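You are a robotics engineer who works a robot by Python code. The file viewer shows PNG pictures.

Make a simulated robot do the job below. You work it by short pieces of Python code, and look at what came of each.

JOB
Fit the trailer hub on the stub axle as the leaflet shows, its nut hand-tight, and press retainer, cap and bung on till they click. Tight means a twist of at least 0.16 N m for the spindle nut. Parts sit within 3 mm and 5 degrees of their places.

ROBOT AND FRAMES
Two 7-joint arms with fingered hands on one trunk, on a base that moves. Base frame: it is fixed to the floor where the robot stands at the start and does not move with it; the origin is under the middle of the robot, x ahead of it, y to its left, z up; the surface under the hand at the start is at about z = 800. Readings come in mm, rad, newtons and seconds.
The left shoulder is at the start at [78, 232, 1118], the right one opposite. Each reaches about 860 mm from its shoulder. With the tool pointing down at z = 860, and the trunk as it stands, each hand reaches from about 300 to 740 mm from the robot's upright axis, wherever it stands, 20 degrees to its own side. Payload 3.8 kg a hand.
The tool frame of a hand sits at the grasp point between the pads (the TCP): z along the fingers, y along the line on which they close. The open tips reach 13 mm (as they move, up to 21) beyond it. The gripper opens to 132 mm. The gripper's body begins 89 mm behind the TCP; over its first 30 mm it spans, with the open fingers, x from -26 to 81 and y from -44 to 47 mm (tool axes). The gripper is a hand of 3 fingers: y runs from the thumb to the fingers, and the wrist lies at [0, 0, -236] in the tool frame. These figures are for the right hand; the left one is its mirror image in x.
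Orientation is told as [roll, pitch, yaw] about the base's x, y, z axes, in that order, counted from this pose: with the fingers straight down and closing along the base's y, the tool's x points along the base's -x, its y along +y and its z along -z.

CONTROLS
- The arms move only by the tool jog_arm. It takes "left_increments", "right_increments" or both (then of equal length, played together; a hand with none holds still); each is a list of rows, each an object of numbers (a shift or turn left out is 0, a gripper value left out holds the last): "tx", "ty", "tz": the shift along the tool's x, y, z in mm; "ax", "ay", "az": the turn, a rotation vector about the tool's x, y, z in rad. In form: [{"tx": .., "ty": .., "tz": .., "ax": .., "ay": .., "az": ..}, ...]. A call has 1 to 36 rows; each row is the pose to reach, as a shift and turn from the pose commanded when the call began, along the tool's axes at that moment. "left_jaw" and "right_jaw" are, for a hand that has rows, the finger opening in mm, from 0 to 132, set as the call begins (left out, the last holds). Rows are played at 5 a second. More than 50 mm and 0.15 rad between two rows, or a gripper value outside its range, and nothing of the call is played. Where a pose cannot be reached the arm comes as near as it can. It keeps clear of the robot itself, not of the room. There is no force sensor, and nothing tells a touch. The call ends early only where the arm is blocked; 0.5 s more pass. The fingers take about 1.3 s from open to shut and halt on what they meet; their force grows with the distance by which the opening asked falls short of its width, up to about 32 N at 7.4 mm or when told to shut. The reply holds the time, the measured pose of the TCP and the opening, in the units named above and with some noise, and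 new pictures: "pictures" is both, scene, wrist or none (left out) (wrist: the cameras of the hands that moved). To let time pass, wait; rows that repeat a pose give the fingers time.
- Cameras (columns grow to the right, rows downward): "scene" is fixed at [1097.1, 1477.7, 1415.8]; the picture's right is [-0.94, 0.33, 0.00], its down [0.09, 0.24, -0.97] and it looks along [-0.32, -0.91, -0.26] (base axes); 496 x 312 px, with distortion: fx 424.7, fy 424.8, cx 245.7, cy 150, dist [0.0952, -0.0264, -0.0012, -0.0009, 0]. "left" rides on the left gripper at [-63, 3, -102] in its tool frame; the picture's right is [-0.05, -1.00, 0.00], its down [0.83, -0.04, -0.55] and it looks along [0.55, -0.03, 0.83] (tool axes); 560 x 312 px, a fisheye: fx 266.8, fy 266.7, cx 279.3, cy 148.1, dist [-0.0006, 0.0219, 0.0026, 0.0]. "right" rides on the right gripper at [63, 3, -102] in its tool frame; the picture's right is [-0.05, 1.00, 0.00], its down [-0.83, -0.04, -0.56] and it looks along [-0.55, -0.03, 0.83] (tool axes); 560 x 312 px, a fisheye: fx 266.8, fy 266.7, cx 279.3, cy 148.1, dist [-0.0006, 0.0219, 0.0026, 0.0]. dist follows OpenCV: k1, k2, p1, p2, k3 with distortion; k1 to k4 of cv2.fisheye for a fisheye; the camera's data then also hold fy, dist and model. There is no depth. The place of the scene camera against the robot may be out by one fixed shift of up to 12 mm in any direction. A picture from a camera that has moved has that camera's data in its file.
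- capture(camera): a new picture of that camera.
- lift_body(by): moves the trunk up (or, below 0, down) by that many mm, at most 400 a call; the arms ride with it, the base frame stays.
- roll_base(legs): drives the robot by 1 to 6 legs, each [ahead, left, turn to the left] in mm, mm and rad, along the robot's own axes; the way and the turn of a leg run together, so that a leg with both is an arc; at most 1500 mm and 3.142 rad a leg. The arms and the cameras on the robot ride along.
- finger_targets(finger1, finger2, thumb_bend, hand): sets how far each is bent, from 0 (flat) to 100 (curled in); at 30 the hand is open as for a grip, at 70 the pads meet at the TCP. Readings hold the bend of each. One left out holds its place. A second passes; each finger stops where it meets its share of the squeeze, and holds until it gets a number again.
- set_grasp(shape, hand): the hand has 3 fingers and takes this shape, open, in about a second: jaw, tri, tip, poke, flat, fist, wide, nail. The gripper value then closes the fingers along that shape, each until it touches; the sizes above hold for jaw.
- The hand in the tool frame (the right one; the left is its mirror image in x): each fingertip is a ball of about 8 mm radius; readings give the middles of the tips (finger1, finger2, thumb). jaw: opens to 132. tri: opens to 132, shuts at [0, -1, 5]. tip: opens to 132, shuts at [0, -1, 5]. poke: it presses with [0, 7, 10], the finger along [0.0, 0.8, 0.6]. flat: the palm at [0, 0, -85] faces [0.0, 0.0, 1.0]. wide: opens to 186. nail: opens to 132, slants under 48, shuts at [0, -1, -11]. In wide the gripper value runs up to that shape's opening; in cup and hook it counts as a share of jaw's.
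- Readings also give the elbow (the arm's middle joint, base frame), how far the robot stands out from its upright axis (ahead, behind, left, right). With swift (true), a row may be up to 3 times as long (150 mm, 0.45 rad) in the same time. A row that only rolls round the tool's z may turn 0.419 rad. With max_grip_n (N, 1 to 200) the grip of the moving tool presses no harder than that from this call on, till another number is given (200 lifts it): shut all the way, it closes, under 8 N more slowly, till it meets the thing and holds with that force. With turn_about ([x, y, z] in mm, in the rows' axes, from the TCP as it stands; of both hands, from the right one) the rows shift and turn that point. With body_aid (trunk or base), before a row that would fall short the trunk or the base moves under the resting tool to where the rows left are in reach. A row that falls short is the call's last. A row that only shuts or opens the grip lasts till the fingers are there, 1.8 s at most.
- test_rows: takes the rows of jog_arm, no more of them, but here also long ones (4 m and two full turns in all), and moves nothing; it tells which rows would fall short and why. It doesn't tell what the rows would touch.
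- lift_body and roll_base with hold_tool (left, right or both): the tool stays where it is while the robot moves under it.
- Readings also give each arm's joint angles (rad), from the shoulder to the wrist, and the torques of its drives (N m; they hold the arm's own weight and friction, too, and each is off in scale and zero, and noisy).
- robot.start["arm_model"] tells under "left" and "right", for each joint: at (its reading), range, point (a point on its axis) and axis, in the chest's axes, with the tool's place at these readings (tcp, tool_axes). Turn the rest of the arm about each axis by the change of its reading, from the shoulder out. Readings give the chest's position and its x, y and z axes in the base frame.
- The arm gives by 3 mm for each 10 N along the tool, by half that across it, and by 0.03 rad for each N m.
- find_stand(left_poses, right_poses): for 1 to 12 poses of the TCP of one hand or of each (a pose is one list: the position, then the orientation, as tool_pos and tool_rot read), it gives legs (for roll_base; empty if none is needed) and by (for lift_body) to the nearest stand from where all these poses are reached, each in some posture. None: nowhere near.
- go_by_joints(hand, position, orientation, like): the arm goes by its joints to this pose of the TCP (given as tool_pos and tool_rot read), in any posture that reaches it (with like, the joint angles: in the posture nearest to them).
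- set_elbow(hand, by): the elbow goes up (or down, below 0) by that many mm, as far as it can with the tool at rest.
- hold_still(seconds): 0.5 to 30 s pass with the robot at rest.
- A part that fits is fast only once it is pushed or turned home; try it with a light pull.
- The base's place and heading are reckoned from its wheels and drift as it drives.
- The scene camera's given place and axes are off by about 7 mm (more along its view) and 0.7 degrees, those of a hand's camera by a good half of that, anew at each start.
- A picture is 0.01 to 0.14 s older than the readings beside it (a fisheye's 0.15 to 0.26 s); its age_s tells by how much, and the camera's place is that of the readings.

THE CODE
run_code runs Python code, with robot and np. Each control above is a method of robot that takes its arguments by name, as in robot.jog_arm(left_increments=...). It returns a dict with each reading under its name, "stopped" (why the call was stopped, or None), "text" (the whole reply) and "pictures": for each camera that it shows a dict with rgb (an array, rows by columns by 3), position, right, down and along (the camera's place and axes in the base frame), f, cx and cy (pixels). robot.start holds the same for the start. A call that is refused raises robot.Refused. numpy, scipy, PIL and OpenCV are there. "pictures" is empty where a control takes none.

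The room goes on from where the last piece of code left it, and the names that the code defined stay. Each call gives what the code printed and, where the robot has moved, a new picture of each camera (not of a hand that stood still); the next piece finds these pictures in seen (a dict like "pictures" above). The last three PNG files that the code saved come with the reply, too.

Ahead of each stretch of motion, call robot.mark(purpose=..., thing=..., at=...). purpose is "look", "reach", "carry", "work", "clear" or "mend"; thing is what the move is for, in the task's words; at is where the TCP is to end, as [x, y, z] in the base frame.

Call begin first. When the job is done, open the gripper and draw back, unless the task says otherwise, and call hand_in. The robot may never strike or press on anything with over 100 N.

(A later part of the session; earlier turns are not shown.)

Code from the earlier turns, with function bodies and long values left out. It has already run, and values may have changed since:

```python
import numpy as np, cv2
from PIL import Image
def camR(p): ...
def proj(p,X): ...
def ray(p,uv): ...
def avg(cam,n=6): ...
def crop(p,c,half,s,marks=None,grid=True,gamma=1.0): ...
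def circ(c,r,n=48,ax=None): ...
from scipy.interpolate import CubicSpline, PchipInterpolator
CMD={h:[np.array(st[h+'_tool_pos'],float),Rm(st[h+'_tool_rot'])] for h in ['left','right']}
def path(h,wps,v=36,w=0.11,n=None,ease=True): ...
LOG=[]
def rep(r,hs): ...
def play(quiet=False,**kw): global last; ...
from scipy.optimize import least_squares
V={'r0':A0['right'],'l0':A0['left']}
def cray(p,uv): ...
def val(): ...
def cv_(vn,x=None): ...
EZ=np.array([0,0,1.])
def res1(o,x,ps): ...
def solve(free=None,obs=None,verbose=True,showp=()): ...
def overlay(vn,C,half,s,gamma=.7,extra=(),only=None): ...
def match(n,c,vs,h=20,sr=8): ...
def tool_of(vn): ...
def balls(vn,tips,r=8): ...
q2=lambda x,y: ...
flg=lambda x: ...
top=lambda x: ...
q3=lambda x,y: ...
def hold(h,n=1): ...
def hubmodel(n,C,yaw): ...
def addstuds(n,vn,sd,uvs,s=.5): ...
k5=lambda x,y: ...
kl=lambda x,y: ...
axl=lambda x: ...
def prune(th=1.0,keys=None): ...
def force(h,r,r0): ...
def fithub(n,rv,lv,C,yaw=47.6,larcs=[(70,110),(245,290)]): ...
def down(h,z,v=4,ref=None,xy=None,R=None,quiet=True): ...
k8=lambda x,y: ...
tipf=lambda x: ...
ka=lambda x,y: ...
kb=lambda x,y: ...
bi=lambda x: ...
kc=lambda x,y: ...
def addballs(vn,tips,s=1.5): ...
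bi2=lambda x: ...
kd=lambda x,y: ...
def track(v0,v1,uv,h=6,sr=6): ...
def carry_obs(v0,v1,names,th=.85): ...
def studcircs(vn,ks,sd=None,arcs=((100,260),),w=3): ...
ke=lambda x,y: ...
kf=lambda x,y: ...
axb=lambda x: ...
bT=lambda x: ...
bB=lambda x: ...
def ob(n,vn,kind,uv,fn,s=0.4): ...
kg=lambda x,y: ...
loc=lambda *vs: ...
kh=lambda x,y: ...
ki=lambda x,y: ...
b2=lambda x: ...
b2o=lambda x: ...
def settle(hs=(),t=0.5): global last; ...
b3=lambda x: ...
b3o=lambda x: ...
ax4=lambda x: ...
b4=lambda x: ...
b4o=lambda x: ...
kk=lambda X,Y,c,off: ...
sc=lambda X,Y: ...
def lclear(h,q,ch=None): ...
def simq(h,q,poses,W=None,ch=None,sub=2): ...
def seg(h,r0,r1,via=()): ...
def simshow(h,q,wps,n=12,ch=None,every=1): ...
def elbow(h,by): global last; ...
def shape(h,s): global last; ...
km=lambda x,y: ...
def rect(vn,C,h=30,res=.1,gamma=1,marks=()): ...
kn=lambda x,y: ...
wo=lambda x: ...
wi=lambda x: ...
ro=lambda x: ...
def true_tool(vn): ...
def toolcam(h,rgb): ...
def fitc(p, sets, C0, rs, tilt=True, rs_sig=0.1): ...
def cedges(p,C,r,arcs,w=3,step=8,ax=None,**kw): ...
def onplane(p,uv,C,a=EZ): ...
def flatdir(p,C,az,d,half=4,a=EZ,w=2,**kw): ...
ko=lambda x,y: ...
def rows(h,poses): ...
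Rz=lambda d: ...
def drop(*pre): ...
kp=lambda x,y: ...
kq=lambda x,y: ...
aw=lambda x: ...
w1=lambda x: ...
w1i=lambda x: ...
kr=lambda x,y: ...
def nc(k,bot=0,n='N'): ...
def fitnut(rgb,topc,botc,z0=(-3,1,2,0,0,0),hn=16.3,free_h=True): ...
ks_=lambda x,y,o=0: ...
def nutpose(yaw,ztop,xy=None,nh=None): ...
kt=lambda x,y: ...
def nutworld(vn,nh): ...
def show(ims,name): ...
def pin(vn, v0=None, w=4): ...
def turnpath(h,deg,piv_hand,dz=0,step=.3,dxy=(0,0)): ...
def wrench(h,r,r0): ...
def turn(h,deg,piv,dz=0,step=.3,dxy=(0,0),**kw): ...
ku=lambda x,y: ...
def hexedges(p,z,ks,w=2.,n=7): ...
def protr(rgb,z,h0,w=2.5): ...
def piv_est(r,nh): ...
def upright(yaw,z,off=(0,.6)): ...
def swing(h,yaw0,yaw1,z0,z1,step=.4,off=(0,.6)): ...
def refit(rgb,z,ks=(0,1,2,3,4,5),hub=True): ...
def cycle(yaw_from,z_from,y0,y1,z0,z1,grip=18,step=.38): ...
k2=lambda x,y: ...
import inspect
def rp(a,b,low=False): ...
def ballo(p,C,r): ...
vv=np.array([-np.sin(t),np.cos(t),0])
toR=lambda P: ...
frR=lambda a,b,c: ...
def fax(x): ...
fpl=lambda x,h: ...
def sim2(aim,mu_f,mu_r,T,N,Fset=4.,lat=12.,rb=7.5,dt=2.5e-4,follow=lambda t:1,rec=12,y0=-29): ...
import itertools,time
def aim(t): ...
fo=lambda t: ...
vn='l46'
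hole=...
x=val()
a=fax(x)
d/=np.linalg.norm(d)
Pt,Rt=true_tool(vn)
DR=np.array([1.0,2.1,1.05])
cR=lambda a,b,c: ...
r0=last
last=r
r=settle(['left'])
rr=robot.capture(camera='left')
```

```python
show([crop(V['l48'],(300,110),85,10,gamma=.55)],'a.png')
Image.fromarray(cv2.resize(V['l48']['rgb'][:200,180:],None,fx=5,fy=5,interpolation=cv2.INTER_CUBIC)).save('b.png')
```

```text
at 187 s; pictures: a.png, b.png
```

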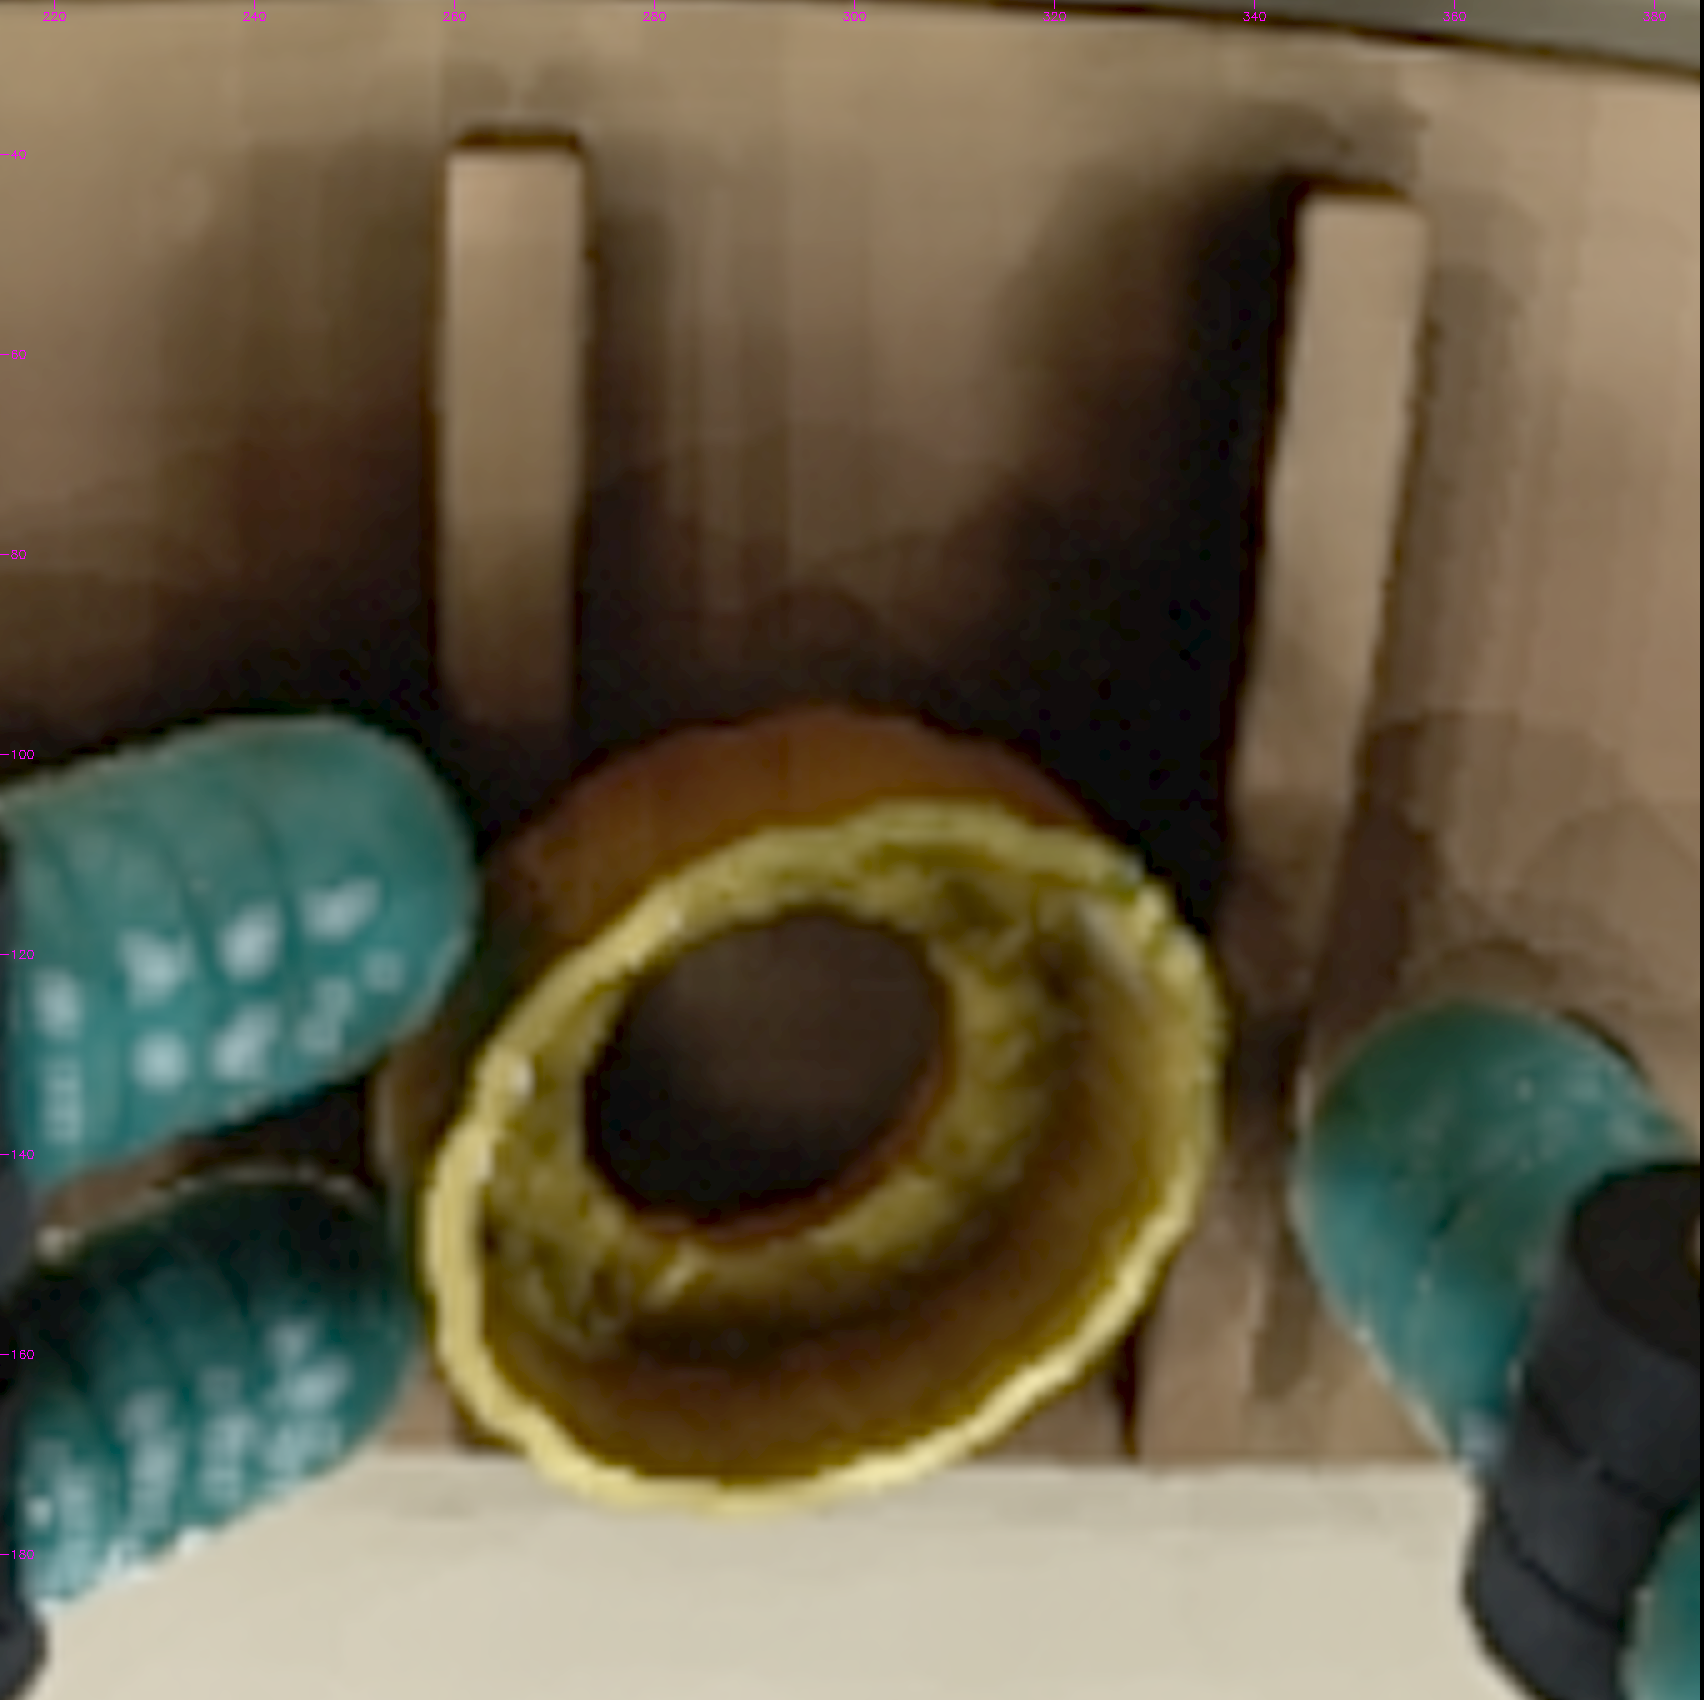

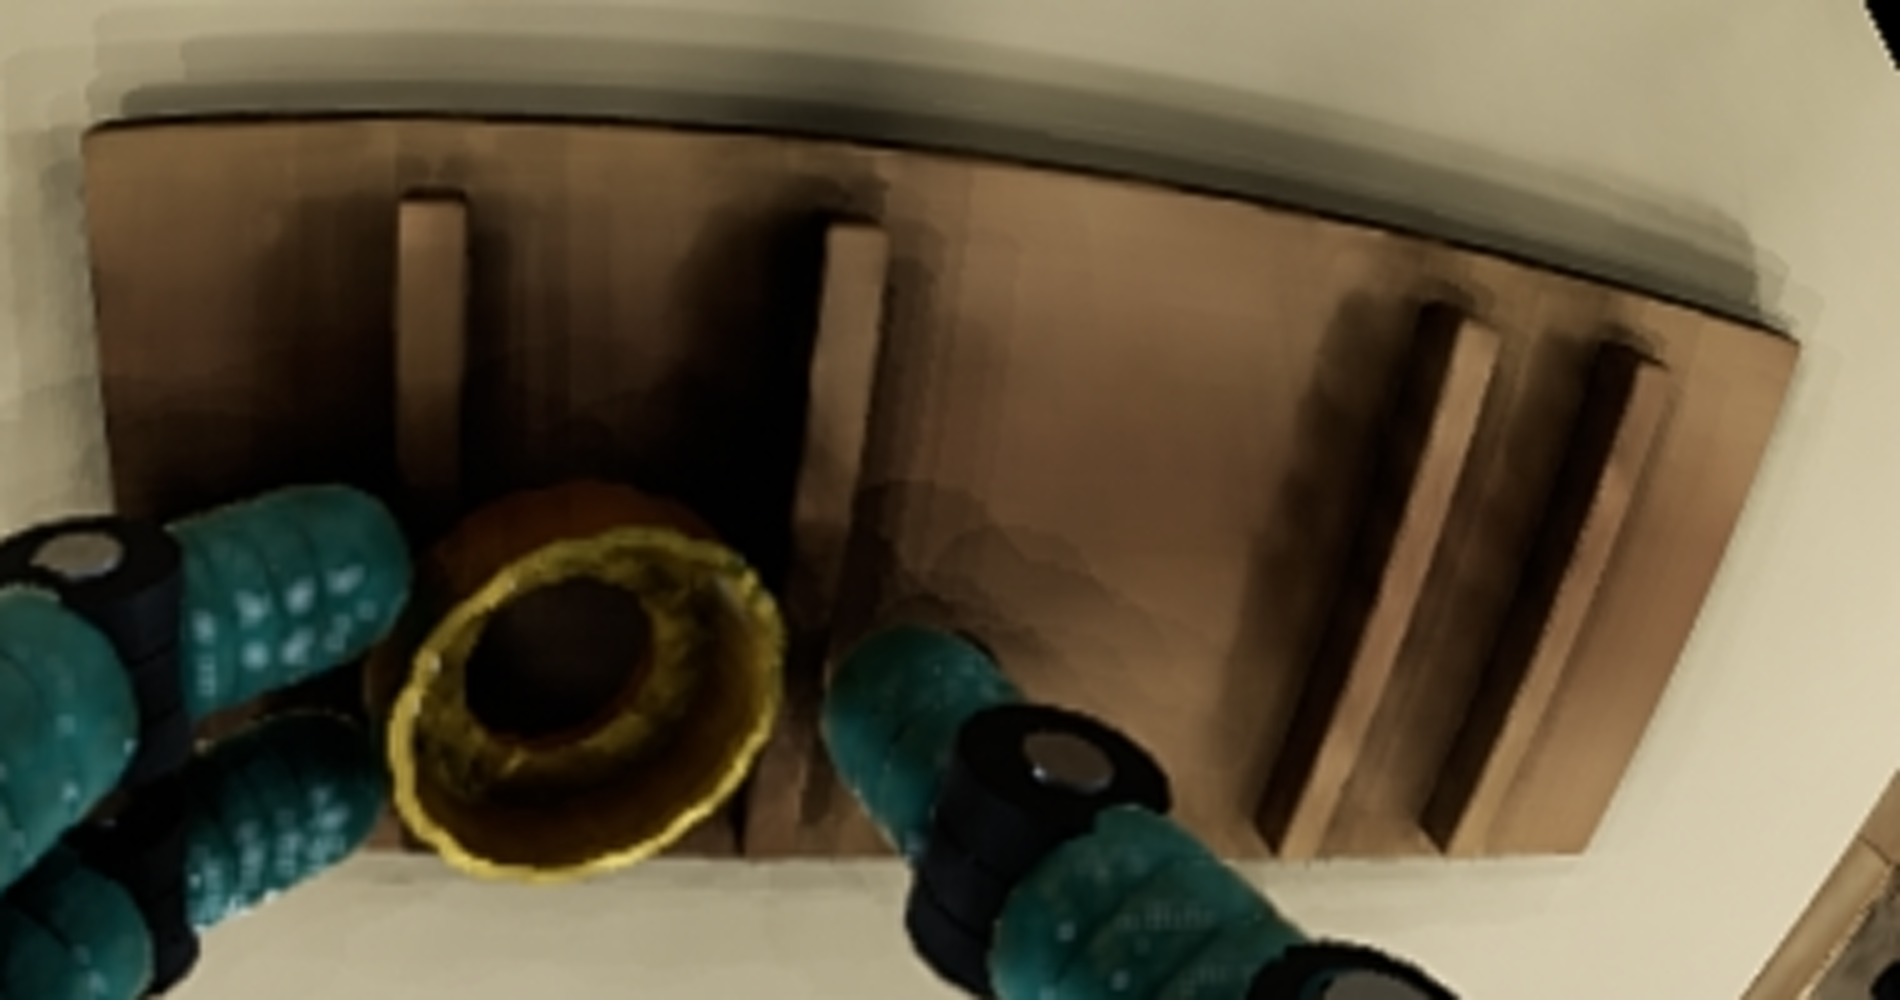

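```python
def fitboard(vn,pts,b0=(0,18,0),z0=-12.3):
    # board pose in the hand frame: returns function board->hand(yaw0) frame and camera expressed in board frame
    p=toolcam('left',V[vn]['rgb']);d=val()['RD']
    B=np.array([[a*d[0],np.sign(b)*(d[1] if abs(b)==2 else d[2]),0] if b!='B' else [a*d[4],-d[5],-d[3]] for (a,b),uv in pts]);UV=np.array([uv for k,uv in pts],float)
    def f(z):
        R=Rz(180+z[3]);return np.r_[(proj(p,(B-z[:3])@R)-UV).ravel()/.5]
    s=least_squares(f,[10,-10,12,0]);z=s.x;R=Rz(180+z[3])
    q=dict(p);q.update(position=z[:3]+R@p['position'],right=R@p['right'],down=R@p['down'],along=R@p['along'])
    print('tcp in board frame',z.round(2),'res',(s.fun*.5).round(1),'sd',np.sqrt(np.diag(np.linalg.inv(s.jac.T@s.jac))).round(2));return q,z
q48,z48=fitboard('l48',[((-1,2),(357.2,45.6)),((-1,1),(345,44.4)),((-1,-1),(273,40.3)),((-1,-2),(259.7,39.9)),((-1,'B'),(196.7,26.7)),((1,1),(328.3,169.5))])
def fitring(q,rim,hole,z0):
    rr=cray(q,np.array(rim,float));rh=cray(q,np.array(hole,float)) if hole is not None else None;ps={'v':(q['position'],camR(q))};V['v']=q
    def ax(z): return np.array([np.sin(z[4]),np.cos(z[4])*np.sin(z[3]),np.cos(z[4])*np.cos(z[3])])
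    def f(z):
        a=ax(z);o=[res1(('v','circ',rr,lambda x:(z[:3]+a*12.5,z[5],a),1,None),None,ps)/.5,[(z[5]-19.25)/.12]]
        if rh is not None:o.append(res1(('v','circ',rh,lambda x:(z[:3]+a*1.5,9.75,a),1,None),None,ps)/.5)
        return np.concatenate(o)
    s=least_squares(f,z0);z=s.x;print('plate',z[:3],'tilt',np.degrees(z[3:5]),'R',z[5],'rms',np.sqrt(np.mean(s.fun**2))*.5,'sd',np.sqrt(np.diag(np.linalg.inv(s.jac.T@s.jac))));return z,ax(z)
rim=[(310,104.5),(323,107),(331,113.5),(336,121),(337.3,129),(335.5,141),(331,151.5),(322,163),(311,170.5),(298,175),(288,176),(274,174.3),(264.5,168),(258.3,158.5),(256.8,148),(258.5,138),(265,126),(275,116.5),(285,110),(296,106.5)]
hole=[(273,134),(275,126),(280,119),(287,116),(296,115),(304,117.5),(309.5,123),(310.5,130),(308,138),(301,144.5),(292,148.5),(283,148.7),(276,144)]
z,a=fitring(q48,rim,hole,[10,-5,-1,.3,0,19.25])
def c3(C,r,a,n=60):
    e1=np.cross(a,[1,0,0.01]);e1/=np.linalg.norm(e1);e2=np.cross(a,e1);t=np.linspace(0,2*np.pi,n);return C+r*(np.outer(np.cos(t),e1)+np.outer(np.sin(t),e2))
def fitball(q,px,r,C0):
    ry=np.array([ray(q,np.array(u,float)) for u in px])
    def f(C):
        d=C-q['position'];return np.r_[np.linalg.norm(np.cross(ry,d),axis=1)-r,(C[0]-C0[0])/3]
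    return least_squares(f,C0).x
b1=fitball(q48,[(240,96.3),(249,96.5),(256,100.5),(260.7,107.5),(262.2,114),(260.3,122),(255,128.5)],7.2,np.array([-2,-26,6.]))
b2=fitball(q48,[(236,142),(244,141),(252,144.5),(256.5,157),(254,165),(249,170.5)],7.2,np.array([22,-26,6.]))
print(b1,b2)
mk=[(proj(q48,c3(z[:3]+a*12.5,z[5],a)),(0,255,0)),(proj(q48,c3(z[:3],18.3,a)),(0,255,255)),(proj(q48,c3(z[:3]+a*1.5,9.75,a)),(0,255,0))]+[(proj(q48,np.linspace([-33.4,b,0],[33.4,b,0],40)),(255,255,0)) for b in (-20.7,-15.1,15.1,20.7)]
show([crop(q48,(300,110),85,10,mk,gamma=.55)],'a.png')
```

```text
tcp in board frame [  9.05 -11.73  11.65  -1.77] res [ 0.4 -0.6  0.  -0.5 -0.5  0.  -0.8  0.3  1.5  0.1 -0.4  0.8] sd [0.12 0.14 0.35 0.16]
plate [11.41 -5.77 -3.85] tilt [16.24  0.31] R 19.476912879220535 rms 0.7339723222427559 sd [0.36 0.1  0.56 0.01 0.01 0.1 ]
[ -3.46 -26.17   8.22] [ 21.13 -29.18   5.22]
at 187 s; pictures: a.png
```

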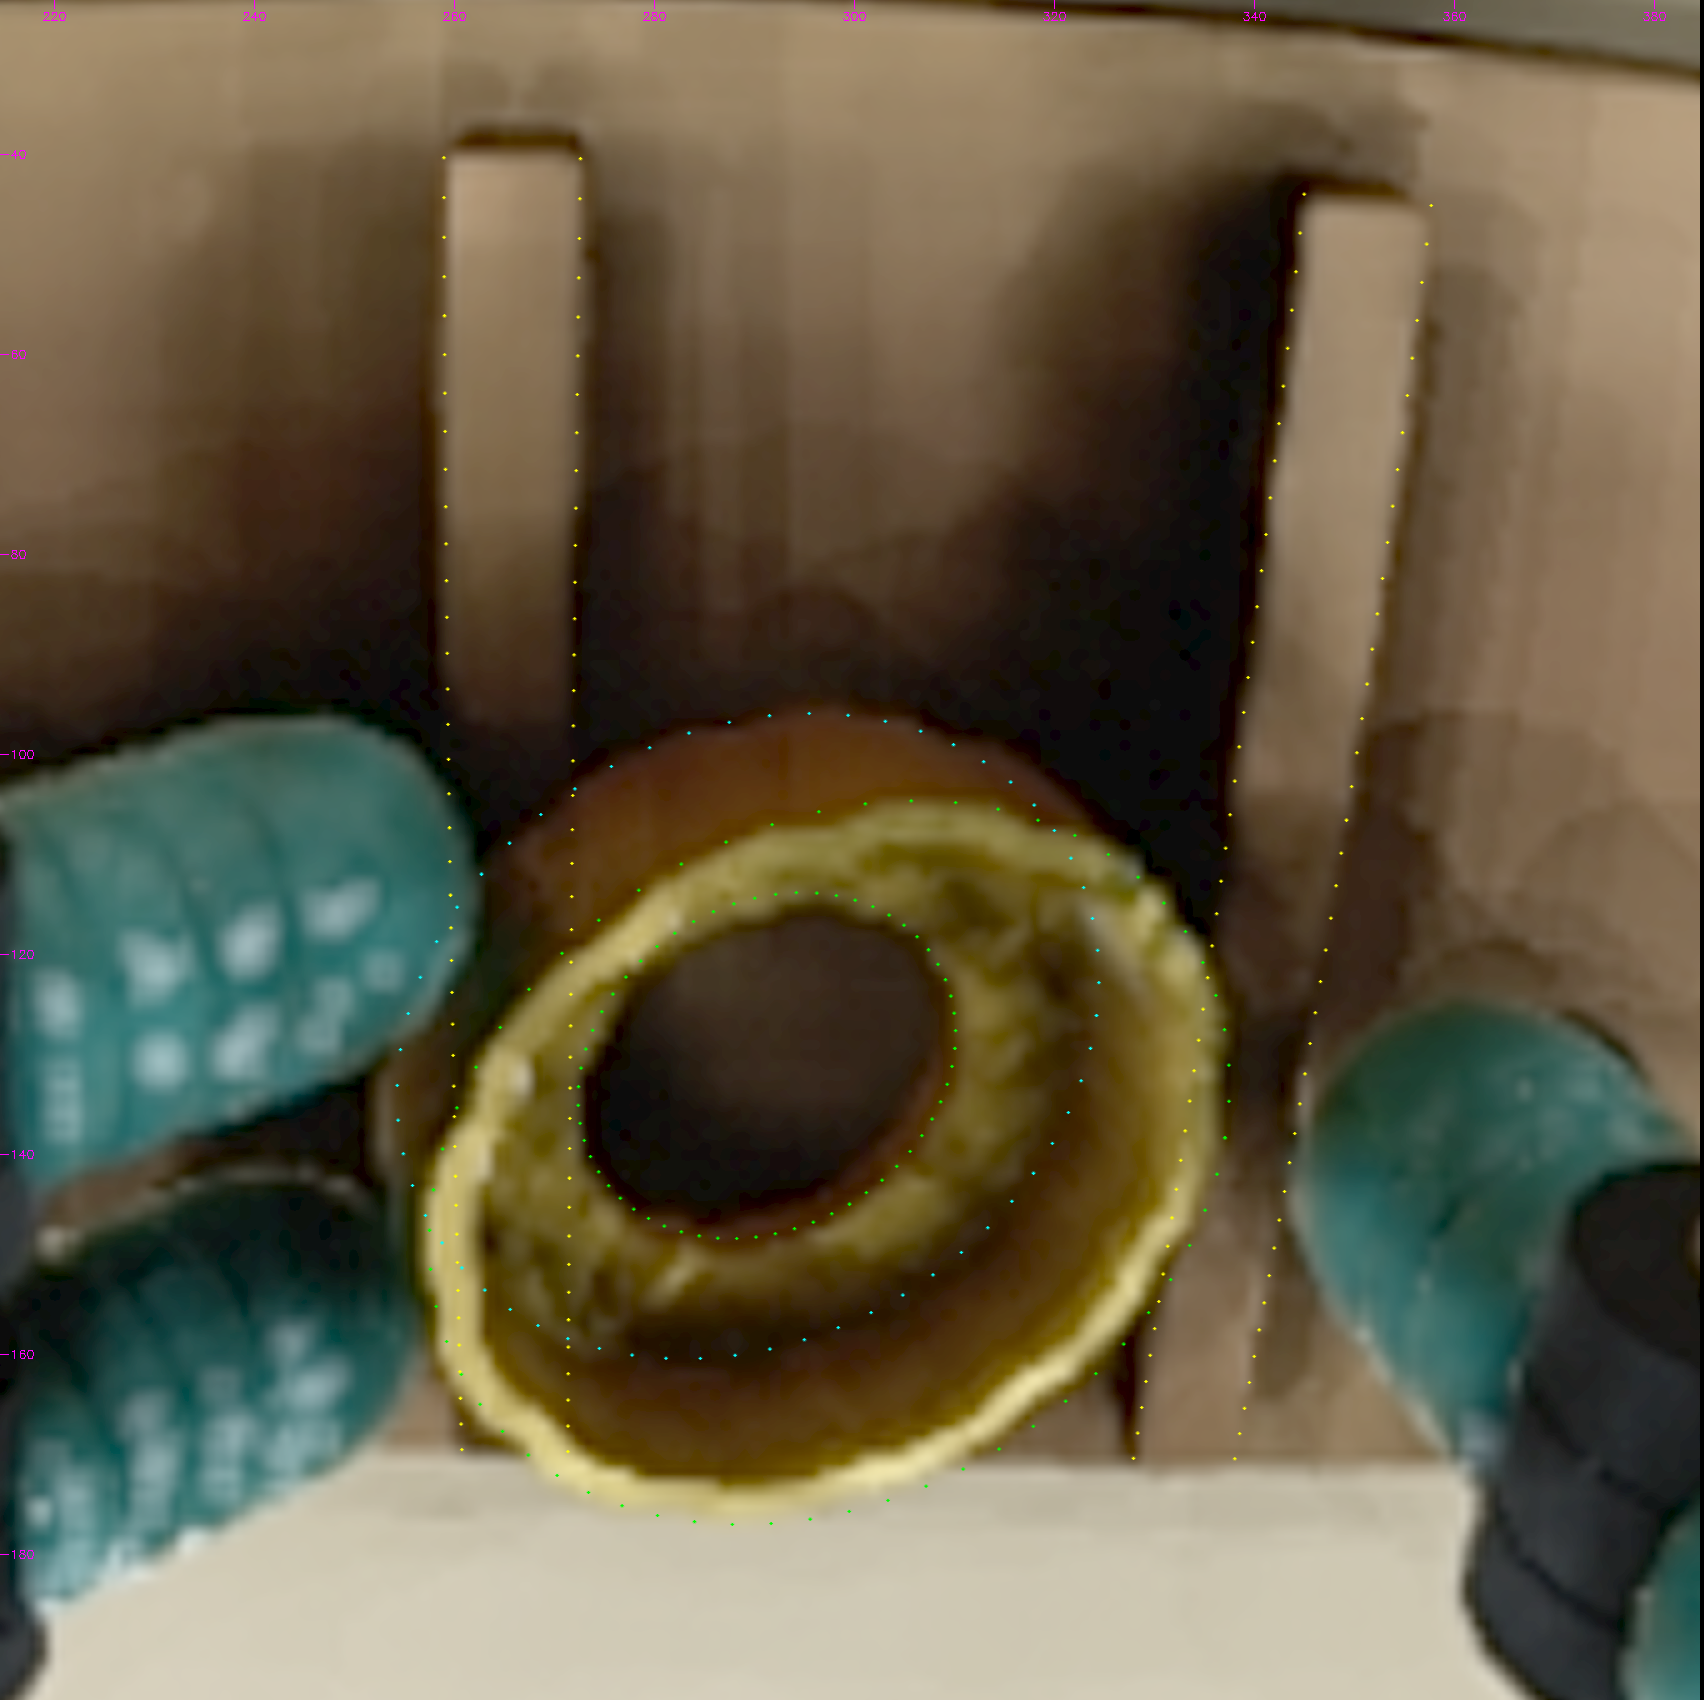

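```python
src=inspect.getsource(sim2)
src=src.replace('def sim2(aim,mu_f,mu_r,T,N,','def sim3(aim,mu_f,mu_r,T,N,Wb,mr=8e-6,').replace('m=8e-6;','m=mr;by=np.zeros(N);bv=np.zeros(N);')
src=src.replace('e=np.abs(py)-17.9;','e=np.abs(py-by)-17.9;').replace('np.sign(e)*np.sign(py)','np.sign(e)*np.sign(py-by)').replace('ro=(cy-y)*cs+z*sn;ze=(cy-y)*sn','ro=(cy+by-y)*cs+z*sn;ze=(cy+by-y)*sn').replace('cy+0*py','cy+by')
src=src.replace('UY[12]-=','UY[:12]-=bv;UY[12]-=').replace("        y+=vy*dt;","        bv+=-FY[:12].sum(0)/8e-5*dt;fr_=.7*(Wb+FZ[:12].sum(0))/8e-5*dt;bv=np.sign(bv)*np.maximum(np.abs(bv)-np.maximum(fr_,0),0);by+=bv*dt\n        y+=vy*dt;").replace('np.c_[np.degrees(tau),y,z,fy,fz]','np.c_[np.degrees(tau),y-by,z,fy,fz,by]')
exec(src)
PA=[np.array([(0,0),(1.5,4),(4,9),(8.5,15),(14,20),(21,25),(29,28.5),(38,30),(48,30),(58,29)],float),
    np.array([(0,0),(1.2,4),(3.3,9),(7,15),(12,20),(18,25),(26,29),(35,31.5),(45,32),(57,31)],float),
    np.array([(0,0),(2,4),(5,9),(10,15),(16,20),(23,24),(31,27),(40,28),(50,28),(60,27)],float)]
G=np.array(list(itertools.product([0,1,2],[-26,-27.5],[5.5,7.5],[.7,1.2,2],[.4,.9])));pi_,v0,h0,mf_,mr_=G.T
tt=np.linspace(0,1,10);FI=[PchipInterpolator(tt,P) for P in PA]
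def aim(t):
    s=np.clip((t-.1)/2.2,0,1);Q=np.array([f(s) for f in FI])[pi_.astype(int)];return v0-1.5+min(t/.1,1)*1.5+Q[:,0],h0+Q[:,1],0*h0
fo=lambda t:0;fo.lim=16
o,Fm=sim3(aim,mf_,mr_,3.0,len(G),.8,follow=fo)
for i,g_ in enumerate(G): print(g_,o[:,i,0].round().astype(int),o[-1,i,[1,2,5]].round(),'F',Fm[i].round())
```

```text
[  0.  -26.    5.5   0.7   0.4] [ 14  22  33  44  56  72  86 180 180 180 180 180] [49.  2.  5.] F 7.0
[  0.  -26.    5.5   0.7   0.9] [ 15  23  34  45  58  74  89 191 191 191 191 191] [38.  5.  5.] F 7.0
[  0.  -26.    5.5   1.2   0.4] [ 14  22  33  44  56  72  86 102 180 180 180 180] [54.  2.  5.] F 7.0
[  0.  -26.    5.5   1.2   0.9] [ 17  25  36  47  61  76  91 188 190 190 190 190] [39.  5.  5.] F 7.0
[  0.  -26.    5.5   2.    0.4] [ 14  22  33  44  57  73  86 102 121 180 180 180] [44.  2.  5.] F 7.0
[  0.  -26.    5.5   2.    0.9] [ 17  25  36  47  61  76  91 109 180 180 180 180] [44.  2.  5.] F 7.0
[  0.  -26.    7.5   0.7   0.4] [ 13  18  29  41  56  71  85  99 119 123 123 123] [26. 17.  2.] F 7.0
[  0.  -26.    7.5   0.7   0.9] [ 16  22  33  45  59  75  92 109 131 135 135 135] [28. 18.  2.] F 6.0
[  0.  -26.    7.5   1.2   0.4] [ 13  18  29  41  56  71  85  99 119 123 123 123] [26. 17.  2.] F 7.0
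[  0.  -26.    7.5   1.2   0.9] [ 16  23  34  46  60  75  92 109 127 131 131 131] [26. 18.  2.] F 6.0
[  0.  -26.    7.5   2.    0.4] [ 13  18  29  41  56  71  85  99 119 123 123 123] [26. 17.  2.] F 7.0
[  0.  -26.    7.5   2.    0.9] [ 16  23  34  46  60  75  92 109 127 131 131 131] [26. 18.  2.] F 6.0
[  0.  -27.5   5.5   0.7   0.4] [ 14  13  22  33  47  63  78  92 110 114 114 114] [23. 18.  3.] F 10.0
[  0.  -27.5   5.5   0.7   0.9] [ 14  20  31  42  55  70  88 106 129 133 133 133] [27. 18.  4.] F 9.0
[  0.  -27.5   5.5   1.2   0.4] [ 14  13  22  33  47  63  78  92 109 114 114 114] [23. 18.  3.] F 10.0
[  0.  -27.5   5.5   1.2   0.9] [ 14  20  31  42  55  70  88 106 124 133 133 133] [27. 18.  4.] F 9.0
[  0.  -27.5   5.5   2.    0.4] [ 14  13  22  33  47  63  78  92 110 114 114 114] [23. 18.  3.] F 10.0
[  0.  -27.5   5.5   2.    0.9] [ 14  20  31  42  55  70  88 106 124 129 129 129] [25. 18.  4.] F 9.0
[  0.  -27.5   7.5   0.7   0.4] [14 13 13 13 13 13 13 13 13 13 13 13] [-4.  1.  0.] F 1.0
[  0.  -27.5   7.5   0.7   0.9] [ 14  16  24  37  52  67  83 100 117 121 121 121] [23. 18.  0.] F 7.0
[  0.  -27.5   7.5   1.2   0.4] [14 13 13 13 13 13 13 13 13 13 13 13] [-4.  1.  0.] F 1.0
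[  0.  -27.5   7.5   1.2   0.9] [ 14  16  24  37  52  67  83 100 117 121 121 121] [23. 18.  0.] F 7.0
[  0.  -27.5   7.5   2.    0.4] [14 13 13 13 13 13 13 13 13 13 13 13] [-4.  1.  0.] F 1.0
[  0.  -27.5   7.5   2.    0.9] [ 14  16  24  37  52  67  83 100 117 121 121 121] [23. 18.  0.] F 7.0
[  1.  -26.    5.5   0.7   0.4] [ 13  20  31  42  54  69  84  99 180 180 180 180] [54.  2.  3.] F 6.0
[  1.  -26.    5.5   0.7   0.9] [ 14  22  33  44  56  71  87 157 180 180 180 180] [49.  2.  3.] F 7.0
[  1.  -26.    5.5   1.2   0.4] [ 13  20  31  42  54  70  84  99 120 180 180 180] [46.  2.  3.] F 6.0
[  1.  -26.    5.5   1.2   0.9] [ 16  24  34  45  57  73  88 105 180 180 180 180] [47.  2.  3.] F 6.0
[  1.  -26.    5.5   2.    0.4] [ 13  20  31  42  54  70  84  99 120 126 126 126] [27. 17.  3.] F 6.0
[  1.  -26.    5.5   2.    0.9] [ 16  24  34  45  58  73  89 106 126 180 180 180] [44.  2.  3.] F 6.0
[  1.  -26.    7.5   0.7   0.4] [ 13  14  25  37  51  66  81  93 113 118 118 118] [25. 18.  0.] F 4.0
[  1.  -26.    7.5   0.7   0.9] [ 14  17  26  39  52  67  83 100 119 124 124 124] [24. 19.  0.] F 5.0
[  1.  -26.    7.5   1.2   0.4] [ 13  14  25  38  51  66  81  93 113 119 119 119] [25. 18.  0.] F 4.0
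[  1.  -26.    7.5   1.2   0.9] [ 15  17  27  39  52  67  84 100 119 124 124 124] [24. 19.  0.] F 5.0
[  1.  -26.    7.5   2.    0.4] [ 13  14  25  38  51  66  81  93 113 119 119 119] [25. 18.  0.] F 4.0
[  1.  -26.    7.5   2.    0.9] [ 15  17  27  39  52  67  84 100 119 125 125 125] [24. 19.  0.] F 5.0
[  1.  -27.5   5.5   0.7   0.4] [14 13 13 13 13 13 13 13 13 13 13 13] [-3.  1.  0.] F 2.0
[  1.  -27.5   5.5   0.7   0.9] [ 14  16  23  34  47  62  79  96 115 120 120 120] [22. 18.  0.] F 7.0
[  1.  -27.5   5.5   1.2   0.4] [14 13 13 13 13 13 13 13 13 13 13 13] [-3.  1.  0.] F 2.0
[  1.  -27.5   5.5   1.2   0.9] [ 14  16  23  34  47  62  79  96 115 120 120 120] [22. 18.  0.] F 7.0
[  1.  -27.5   5.5   2.    0.4] [14 13 13 13 13 13 13 13 13 13 13 13] [-3.  1.  0.] F 2.0
[  1.  -27.5   5.5   2.    0.9] [ 14  16  23  34  47  62  79  96 115 120 120 120] [22. 18.  0.] F 7.0
[  1.  -27.5   7.5   0.7   0.4] [14 14 13 13 13 13 13 13 13 13 13 13] [-4.  2.  0.] F 2.0
[  1.  -27.5   7.5   0.7   0.9] [14 14 14 14 14 14 14 14 14 14 14 14] [-5.  2.  0.] F 2.0
[  1.  -27.5   7.5   1.2   0.4] [14 14 13 13 13 13 13 13 13 13 13 13] [-4.  2.  0.] F 2.0
[  1.  -27.5   7.5   1.2   0.9] [14 14 14 14 14 14 14 14 14 14 14 14] [-5.  2.  0.] F 2.0
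[  1.  -27.5   7.5   2.    0.4] [14 14 13 13 13 13 13 13 13 13 13 13] [-4.  2.  0.] F 2.0
[  1.  -27.5   7.5   2.    0.9] [14 14 14 14 14 14 14 14 14 14 14 14] [-5.  2.  0.] F 2.0
[  2.  -26.    5.5   0.7   0.4] [ 16  24  34  45  56  72  97 180 180 180 180 180] [62.  2.  8.] F 8.0
[  2.  -26.    5.5   0.7   0.9] [ 16  24  34  45  56  72  96 180 180 180 180 180] [41.  2.  8.] F 9.0
[  2.  -26.    5.5   1.2   0.4] [ 16  24  34  45  56  72  86 174 180 180 180 180] [55.  2.  8.] F 8.0
[  2.  -26.    5.5   1.2   0.9] [ 17  25  36  47  59  75  90 190 190 190 190 190] [40.  5.  7.] F 9.0
[  2.  -26.    5.5   2.    0.4] [ 16  24  34  45  56  72  86 103 180 180 180 180] [48.  2.  8.] F 9.0
[  2.  -26.    5.5   2.    0.9] [ 17  25  36  47  59  75  90 108 180 180 180 180] [46.  2.  7.] F 10.0
[  2.  -26.    7.5   0.7   0.4] [ 13  21  32  44  57  72  86 104 180 180 180 180] [95.  2.  4.] F 9.0
[  2.  -26.    7.5   0.7   0.9] [ 17  25  36  48  60  76  93 116 132 136 136 136] [28. 18.  5.] F 7.0
[  2.  -26.    7.5   1.2   0.4] [ 13  21  32  44  57  72  86 103 124 180 180 180] [54.  2.  4.] F 9.0
[  2.  -26.    7.5   1.2   0.9] [ 17  26  37  48  61  76  94 111 132 136 136 136] [28. 18.  5.] F 7.0
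[  2.  -26.    7.5   2.    0.4] [ 13  21  32  44  57  72  86 103 124 128 128 128] [28. 17.  4.] F 9.0
[  2.  -26.    7.5   2.    0.9] [ 17  26  37  48  61  76  94 111 129 133 133 133] [27. 18.  5.] F 7.0
[  2.  -27.5   5.5   0.7   0.4] [ 13  15  26  37  49  64  79  93 128 360 360 360] [199.  -3.   6.] F 13.0
[  2.  -27.5   5.5   0.7   0.9] [ 15  24  34  45  56  71 126 180 180 180 180 180] [46.  2.  7.] F 8.0
[  2.  -27.5   5.5   1.2   0.4] [ 13  15  26  37  49  64  79  93 117 123 123 123] [26. 17.  6.] F 13.0
[  2.  -27.5   5.5   1.2   0.9] [ 15  24  34  45  56  71  89 111 130 134 134 134] [27. 18.  7.] F 9.0
[  2.  -27.5   5.5   2.    0.4] [ 14  15  26  38  49  64  79  93 117 123 123 123] [26. 17.  6.] F 13.0
[  2.  -27.5   5.5   2.    0.9] [ 15  24  34  45  56  72  89 107 126 131 131 131] [26. 18.  7.] F 9.0
[  2.  -27.5   7.5   0.7   0.4] [ 14  13  24  37  51  66  82 100 117 121 121 121] [23. 18.  2.] F 9.0
[  2.  -27.5   7.5   0.7   0.9] [ 14  21  32  44  57  72  89 108 132 137 137 137] [28. 18.  3.] F 10.0
[  2.  -27.5   7.5   1.2   0.4] [ 14  13  24  37  51  66  82 100 117 121 121 121] [23. 18.  2.] F 9.0
[  2.  -27.5   7.5   1.2   0.9] [ 14  21  32  44  57  72  89 108 127 131 131 131] [26. 18.  3.] F 10.0
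[  2.  -27.5   7.5   2.    0.4] [ 14  13  24  37  51  66  82 100 117 121 121 121] [23. 18.  2.] F 9.0
[  2.  -27.5   7.5   2.    0.9] [ 14  21  32  44  57  72  89 108 127 131 131 131] [26. 18.  3.] F 10.0
at 187 s; pictures: none, as the robot has not moved
```

```python
robot.mark(purpose='mend',thing='retainer',at=(CMD['left'][0]+vv*55+EZ*32).round(1).tolist())
PB=CMD['left'][0].copy();r0=last
arcp=lambda dv,dh:(PB+vv*dv+EZ*dh,None)
r=play(left=path('left',[arcp(1.6,.8),arcp(3.2,4),arcp(6,9),arcp(9.8,14.5)],v=2.6))
r=settle(['left']);print(r['left_fingertips'],force('left',r,r0))
V['l49']=avg('left',6)
show([crop(V['l49'],(290,105),85,10,gamma=.55)],'a.png')
```

```text
left pos [614.9 260.2 844.1] err [ 0.    0.22 -0.16] rpy° [   0.06   -0.06 -171.6 ] w 41.7 bend [65.0, 65.0, 52.0]
   q [2.154, 0.995, -2.058, 1.25, -1.054, 1.133, 2.22] tq [16.27, 3.21, 4.07, -2.21, 0.03, 0.12, -0.05] elb [360.1, 374.1, 1194.5]
   t 189.6 stopped None chest [32.8, 0.0, 1103.8]
left pos [614.9 260.3 844. ] err [ 0.    0.32 -0.26] rpy° [   0.06   -0.06 -171.6 ] w 41.7 bend [65.0, 65.0, 52.0]
   q [2.154, 0.995, -2.058, 1.25, -1.054, 1.133, 2.22] tq [16.8, 2.78, 3.76, -2.11, -0.01, 0.04, 0.0] elb [360.1, 374.1, 1194.5]
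   t 190.1 stopped None chest [32.8, 0.0, 1103.8]
[[-11.8, 16.4, 5.0], [12.3, 15.6, 5.0], [0.0, -39.5, 5.1]] [-0.04  0.62  0.14]
at 190 s; pictures: scene, left, a.png
```

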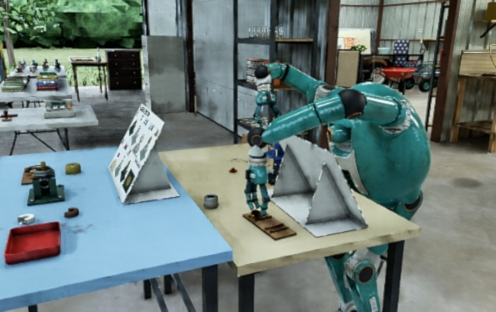

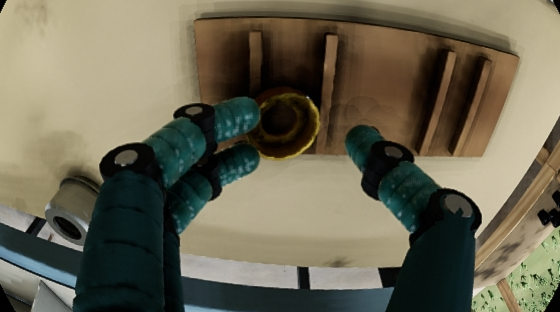

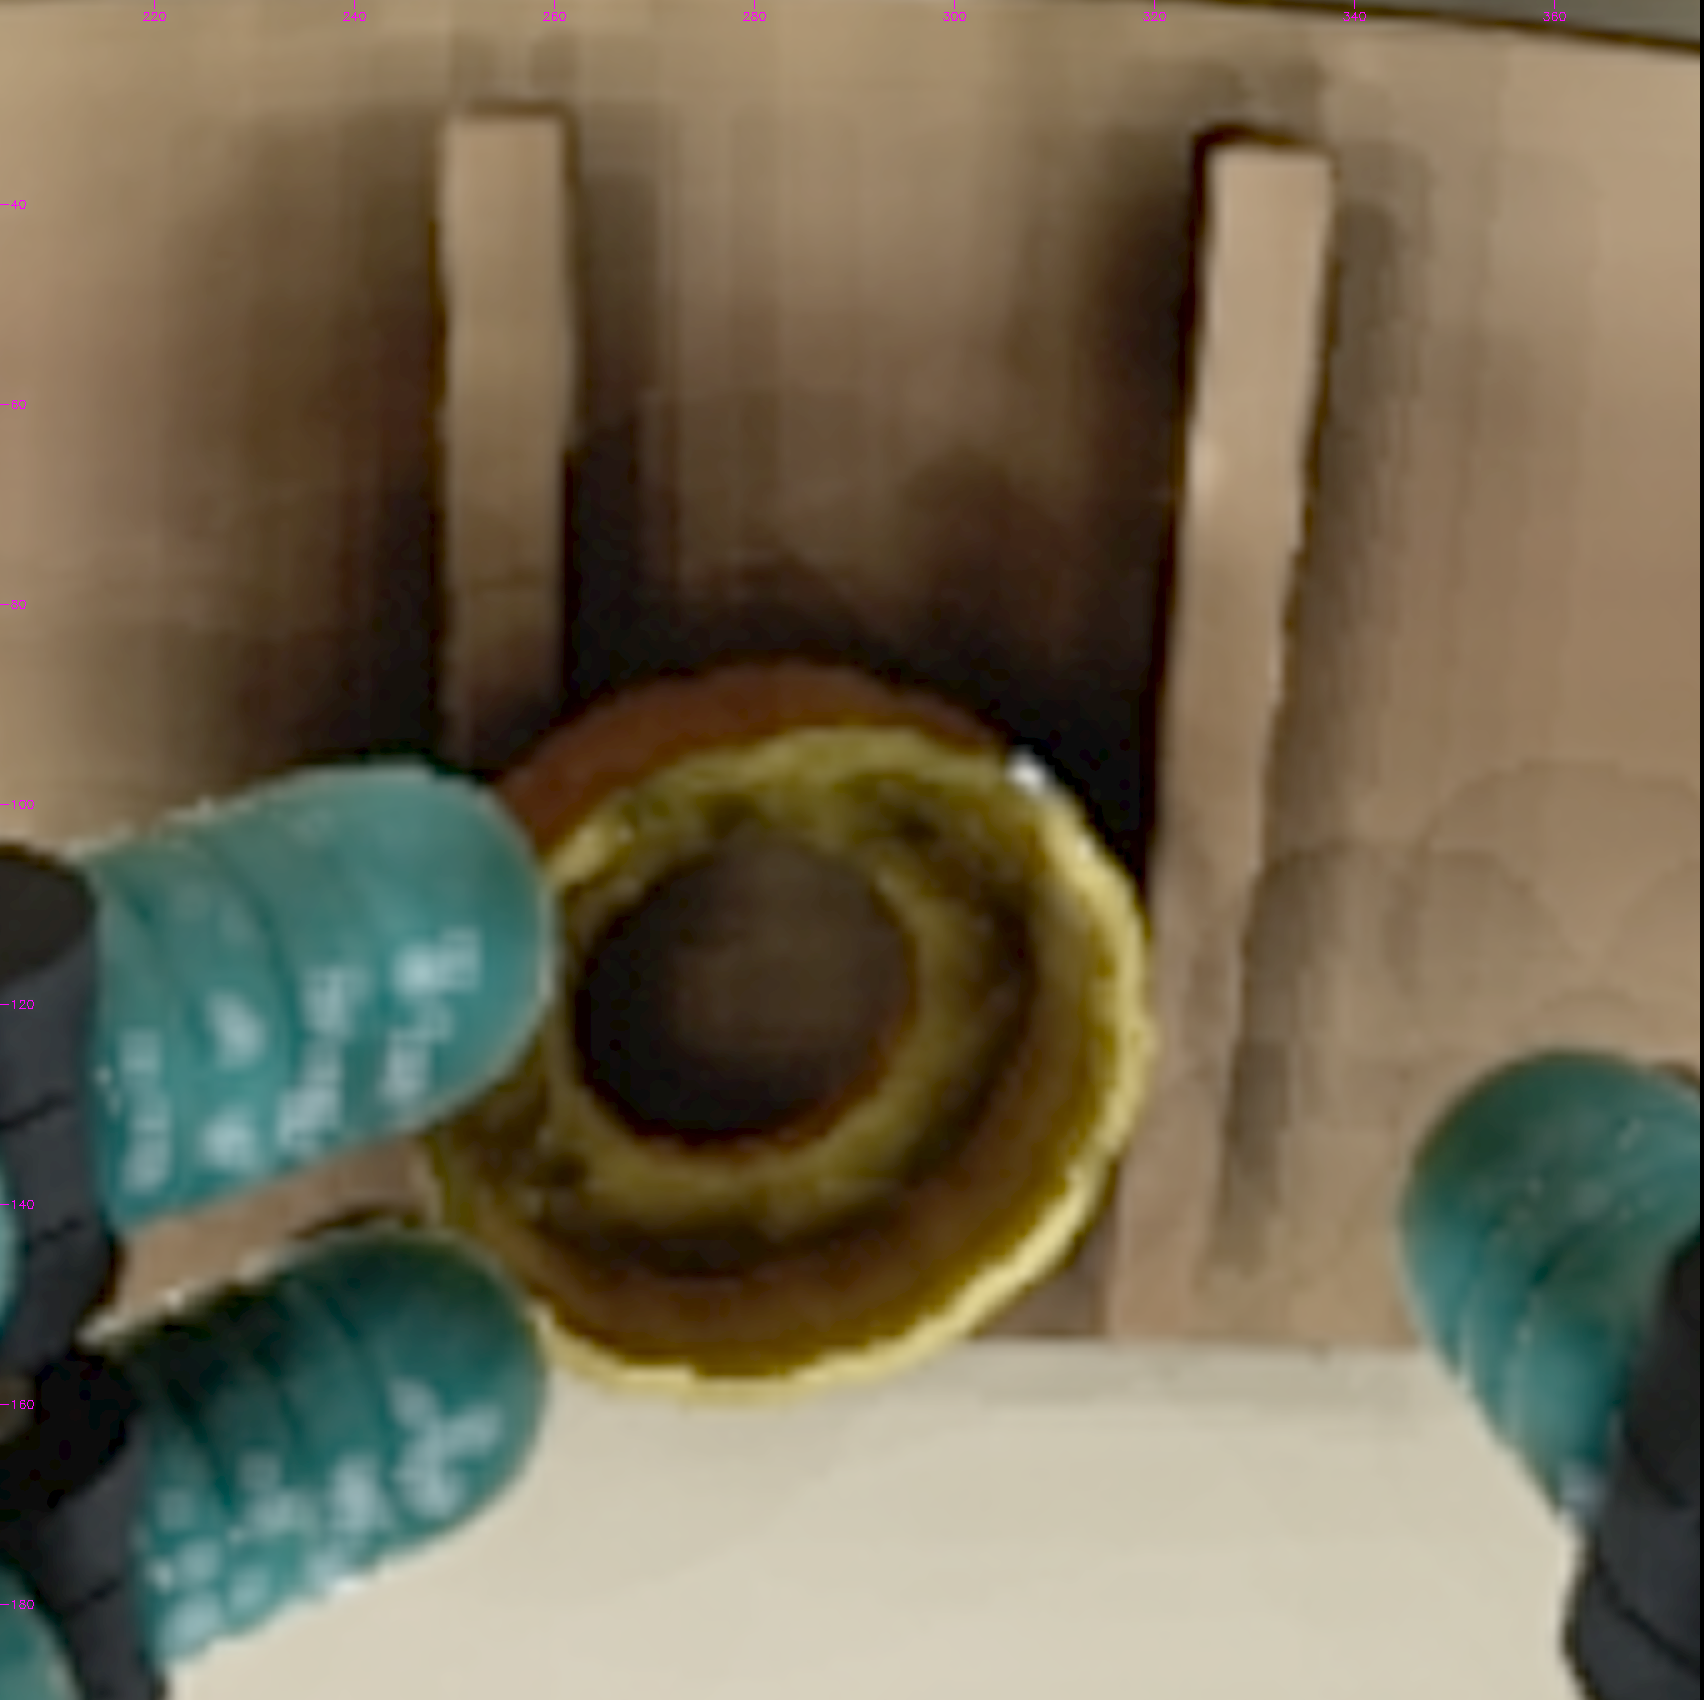

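```python
q49,z49=fitboard('l49',[((-1,2),(338,35.5)),((-1,1),(325.7,34.8)),((-1,-1),(261,31.3)),((-1,-2),(249,31.3)),((1,1),(315.3,151.5))])
rim=[(292,92.3),(303,94.5),(311,100),(317,108),(319.3,116),(319.7,125),(317,135),(312,144),(303,152.5),(292,157.5),(280,160),(268,159),(260,155),(250,144),(246.5,135),(262,102),(272,96),(282,93.3)]
hole=[(262,121),(263,113),(268,107),(276,104),(285,104),(293,109),(296.3,117),(294.5,126),(288,132.5),(279,135.3),(270,134),(264,129)]
z,a=fitring(q49,rim,hole,[10,-5,-1,.3,0,19.25])
print(toR(CMD['left'][0])+DR)
```

```text
tcp in board frame [10.2  -6.15 27.25 -1.75] res [-0.4 -0.6  0.4 -0.7  0.2  0.5  0.3  0.5 -0.6  0.4] sd [0.16 0.17 0.53 0.22]
plate [14.36 -6.13 -4.05] tilt [14.73 -2.98] R 19.301928345688957 rms 0.4264811553026489 sd [0.41 0.1  0.69 0.01 0.01 0.1 ]
[10.  18.  26.8]
at 190 s; pictures: none, as the robot has not moved
```

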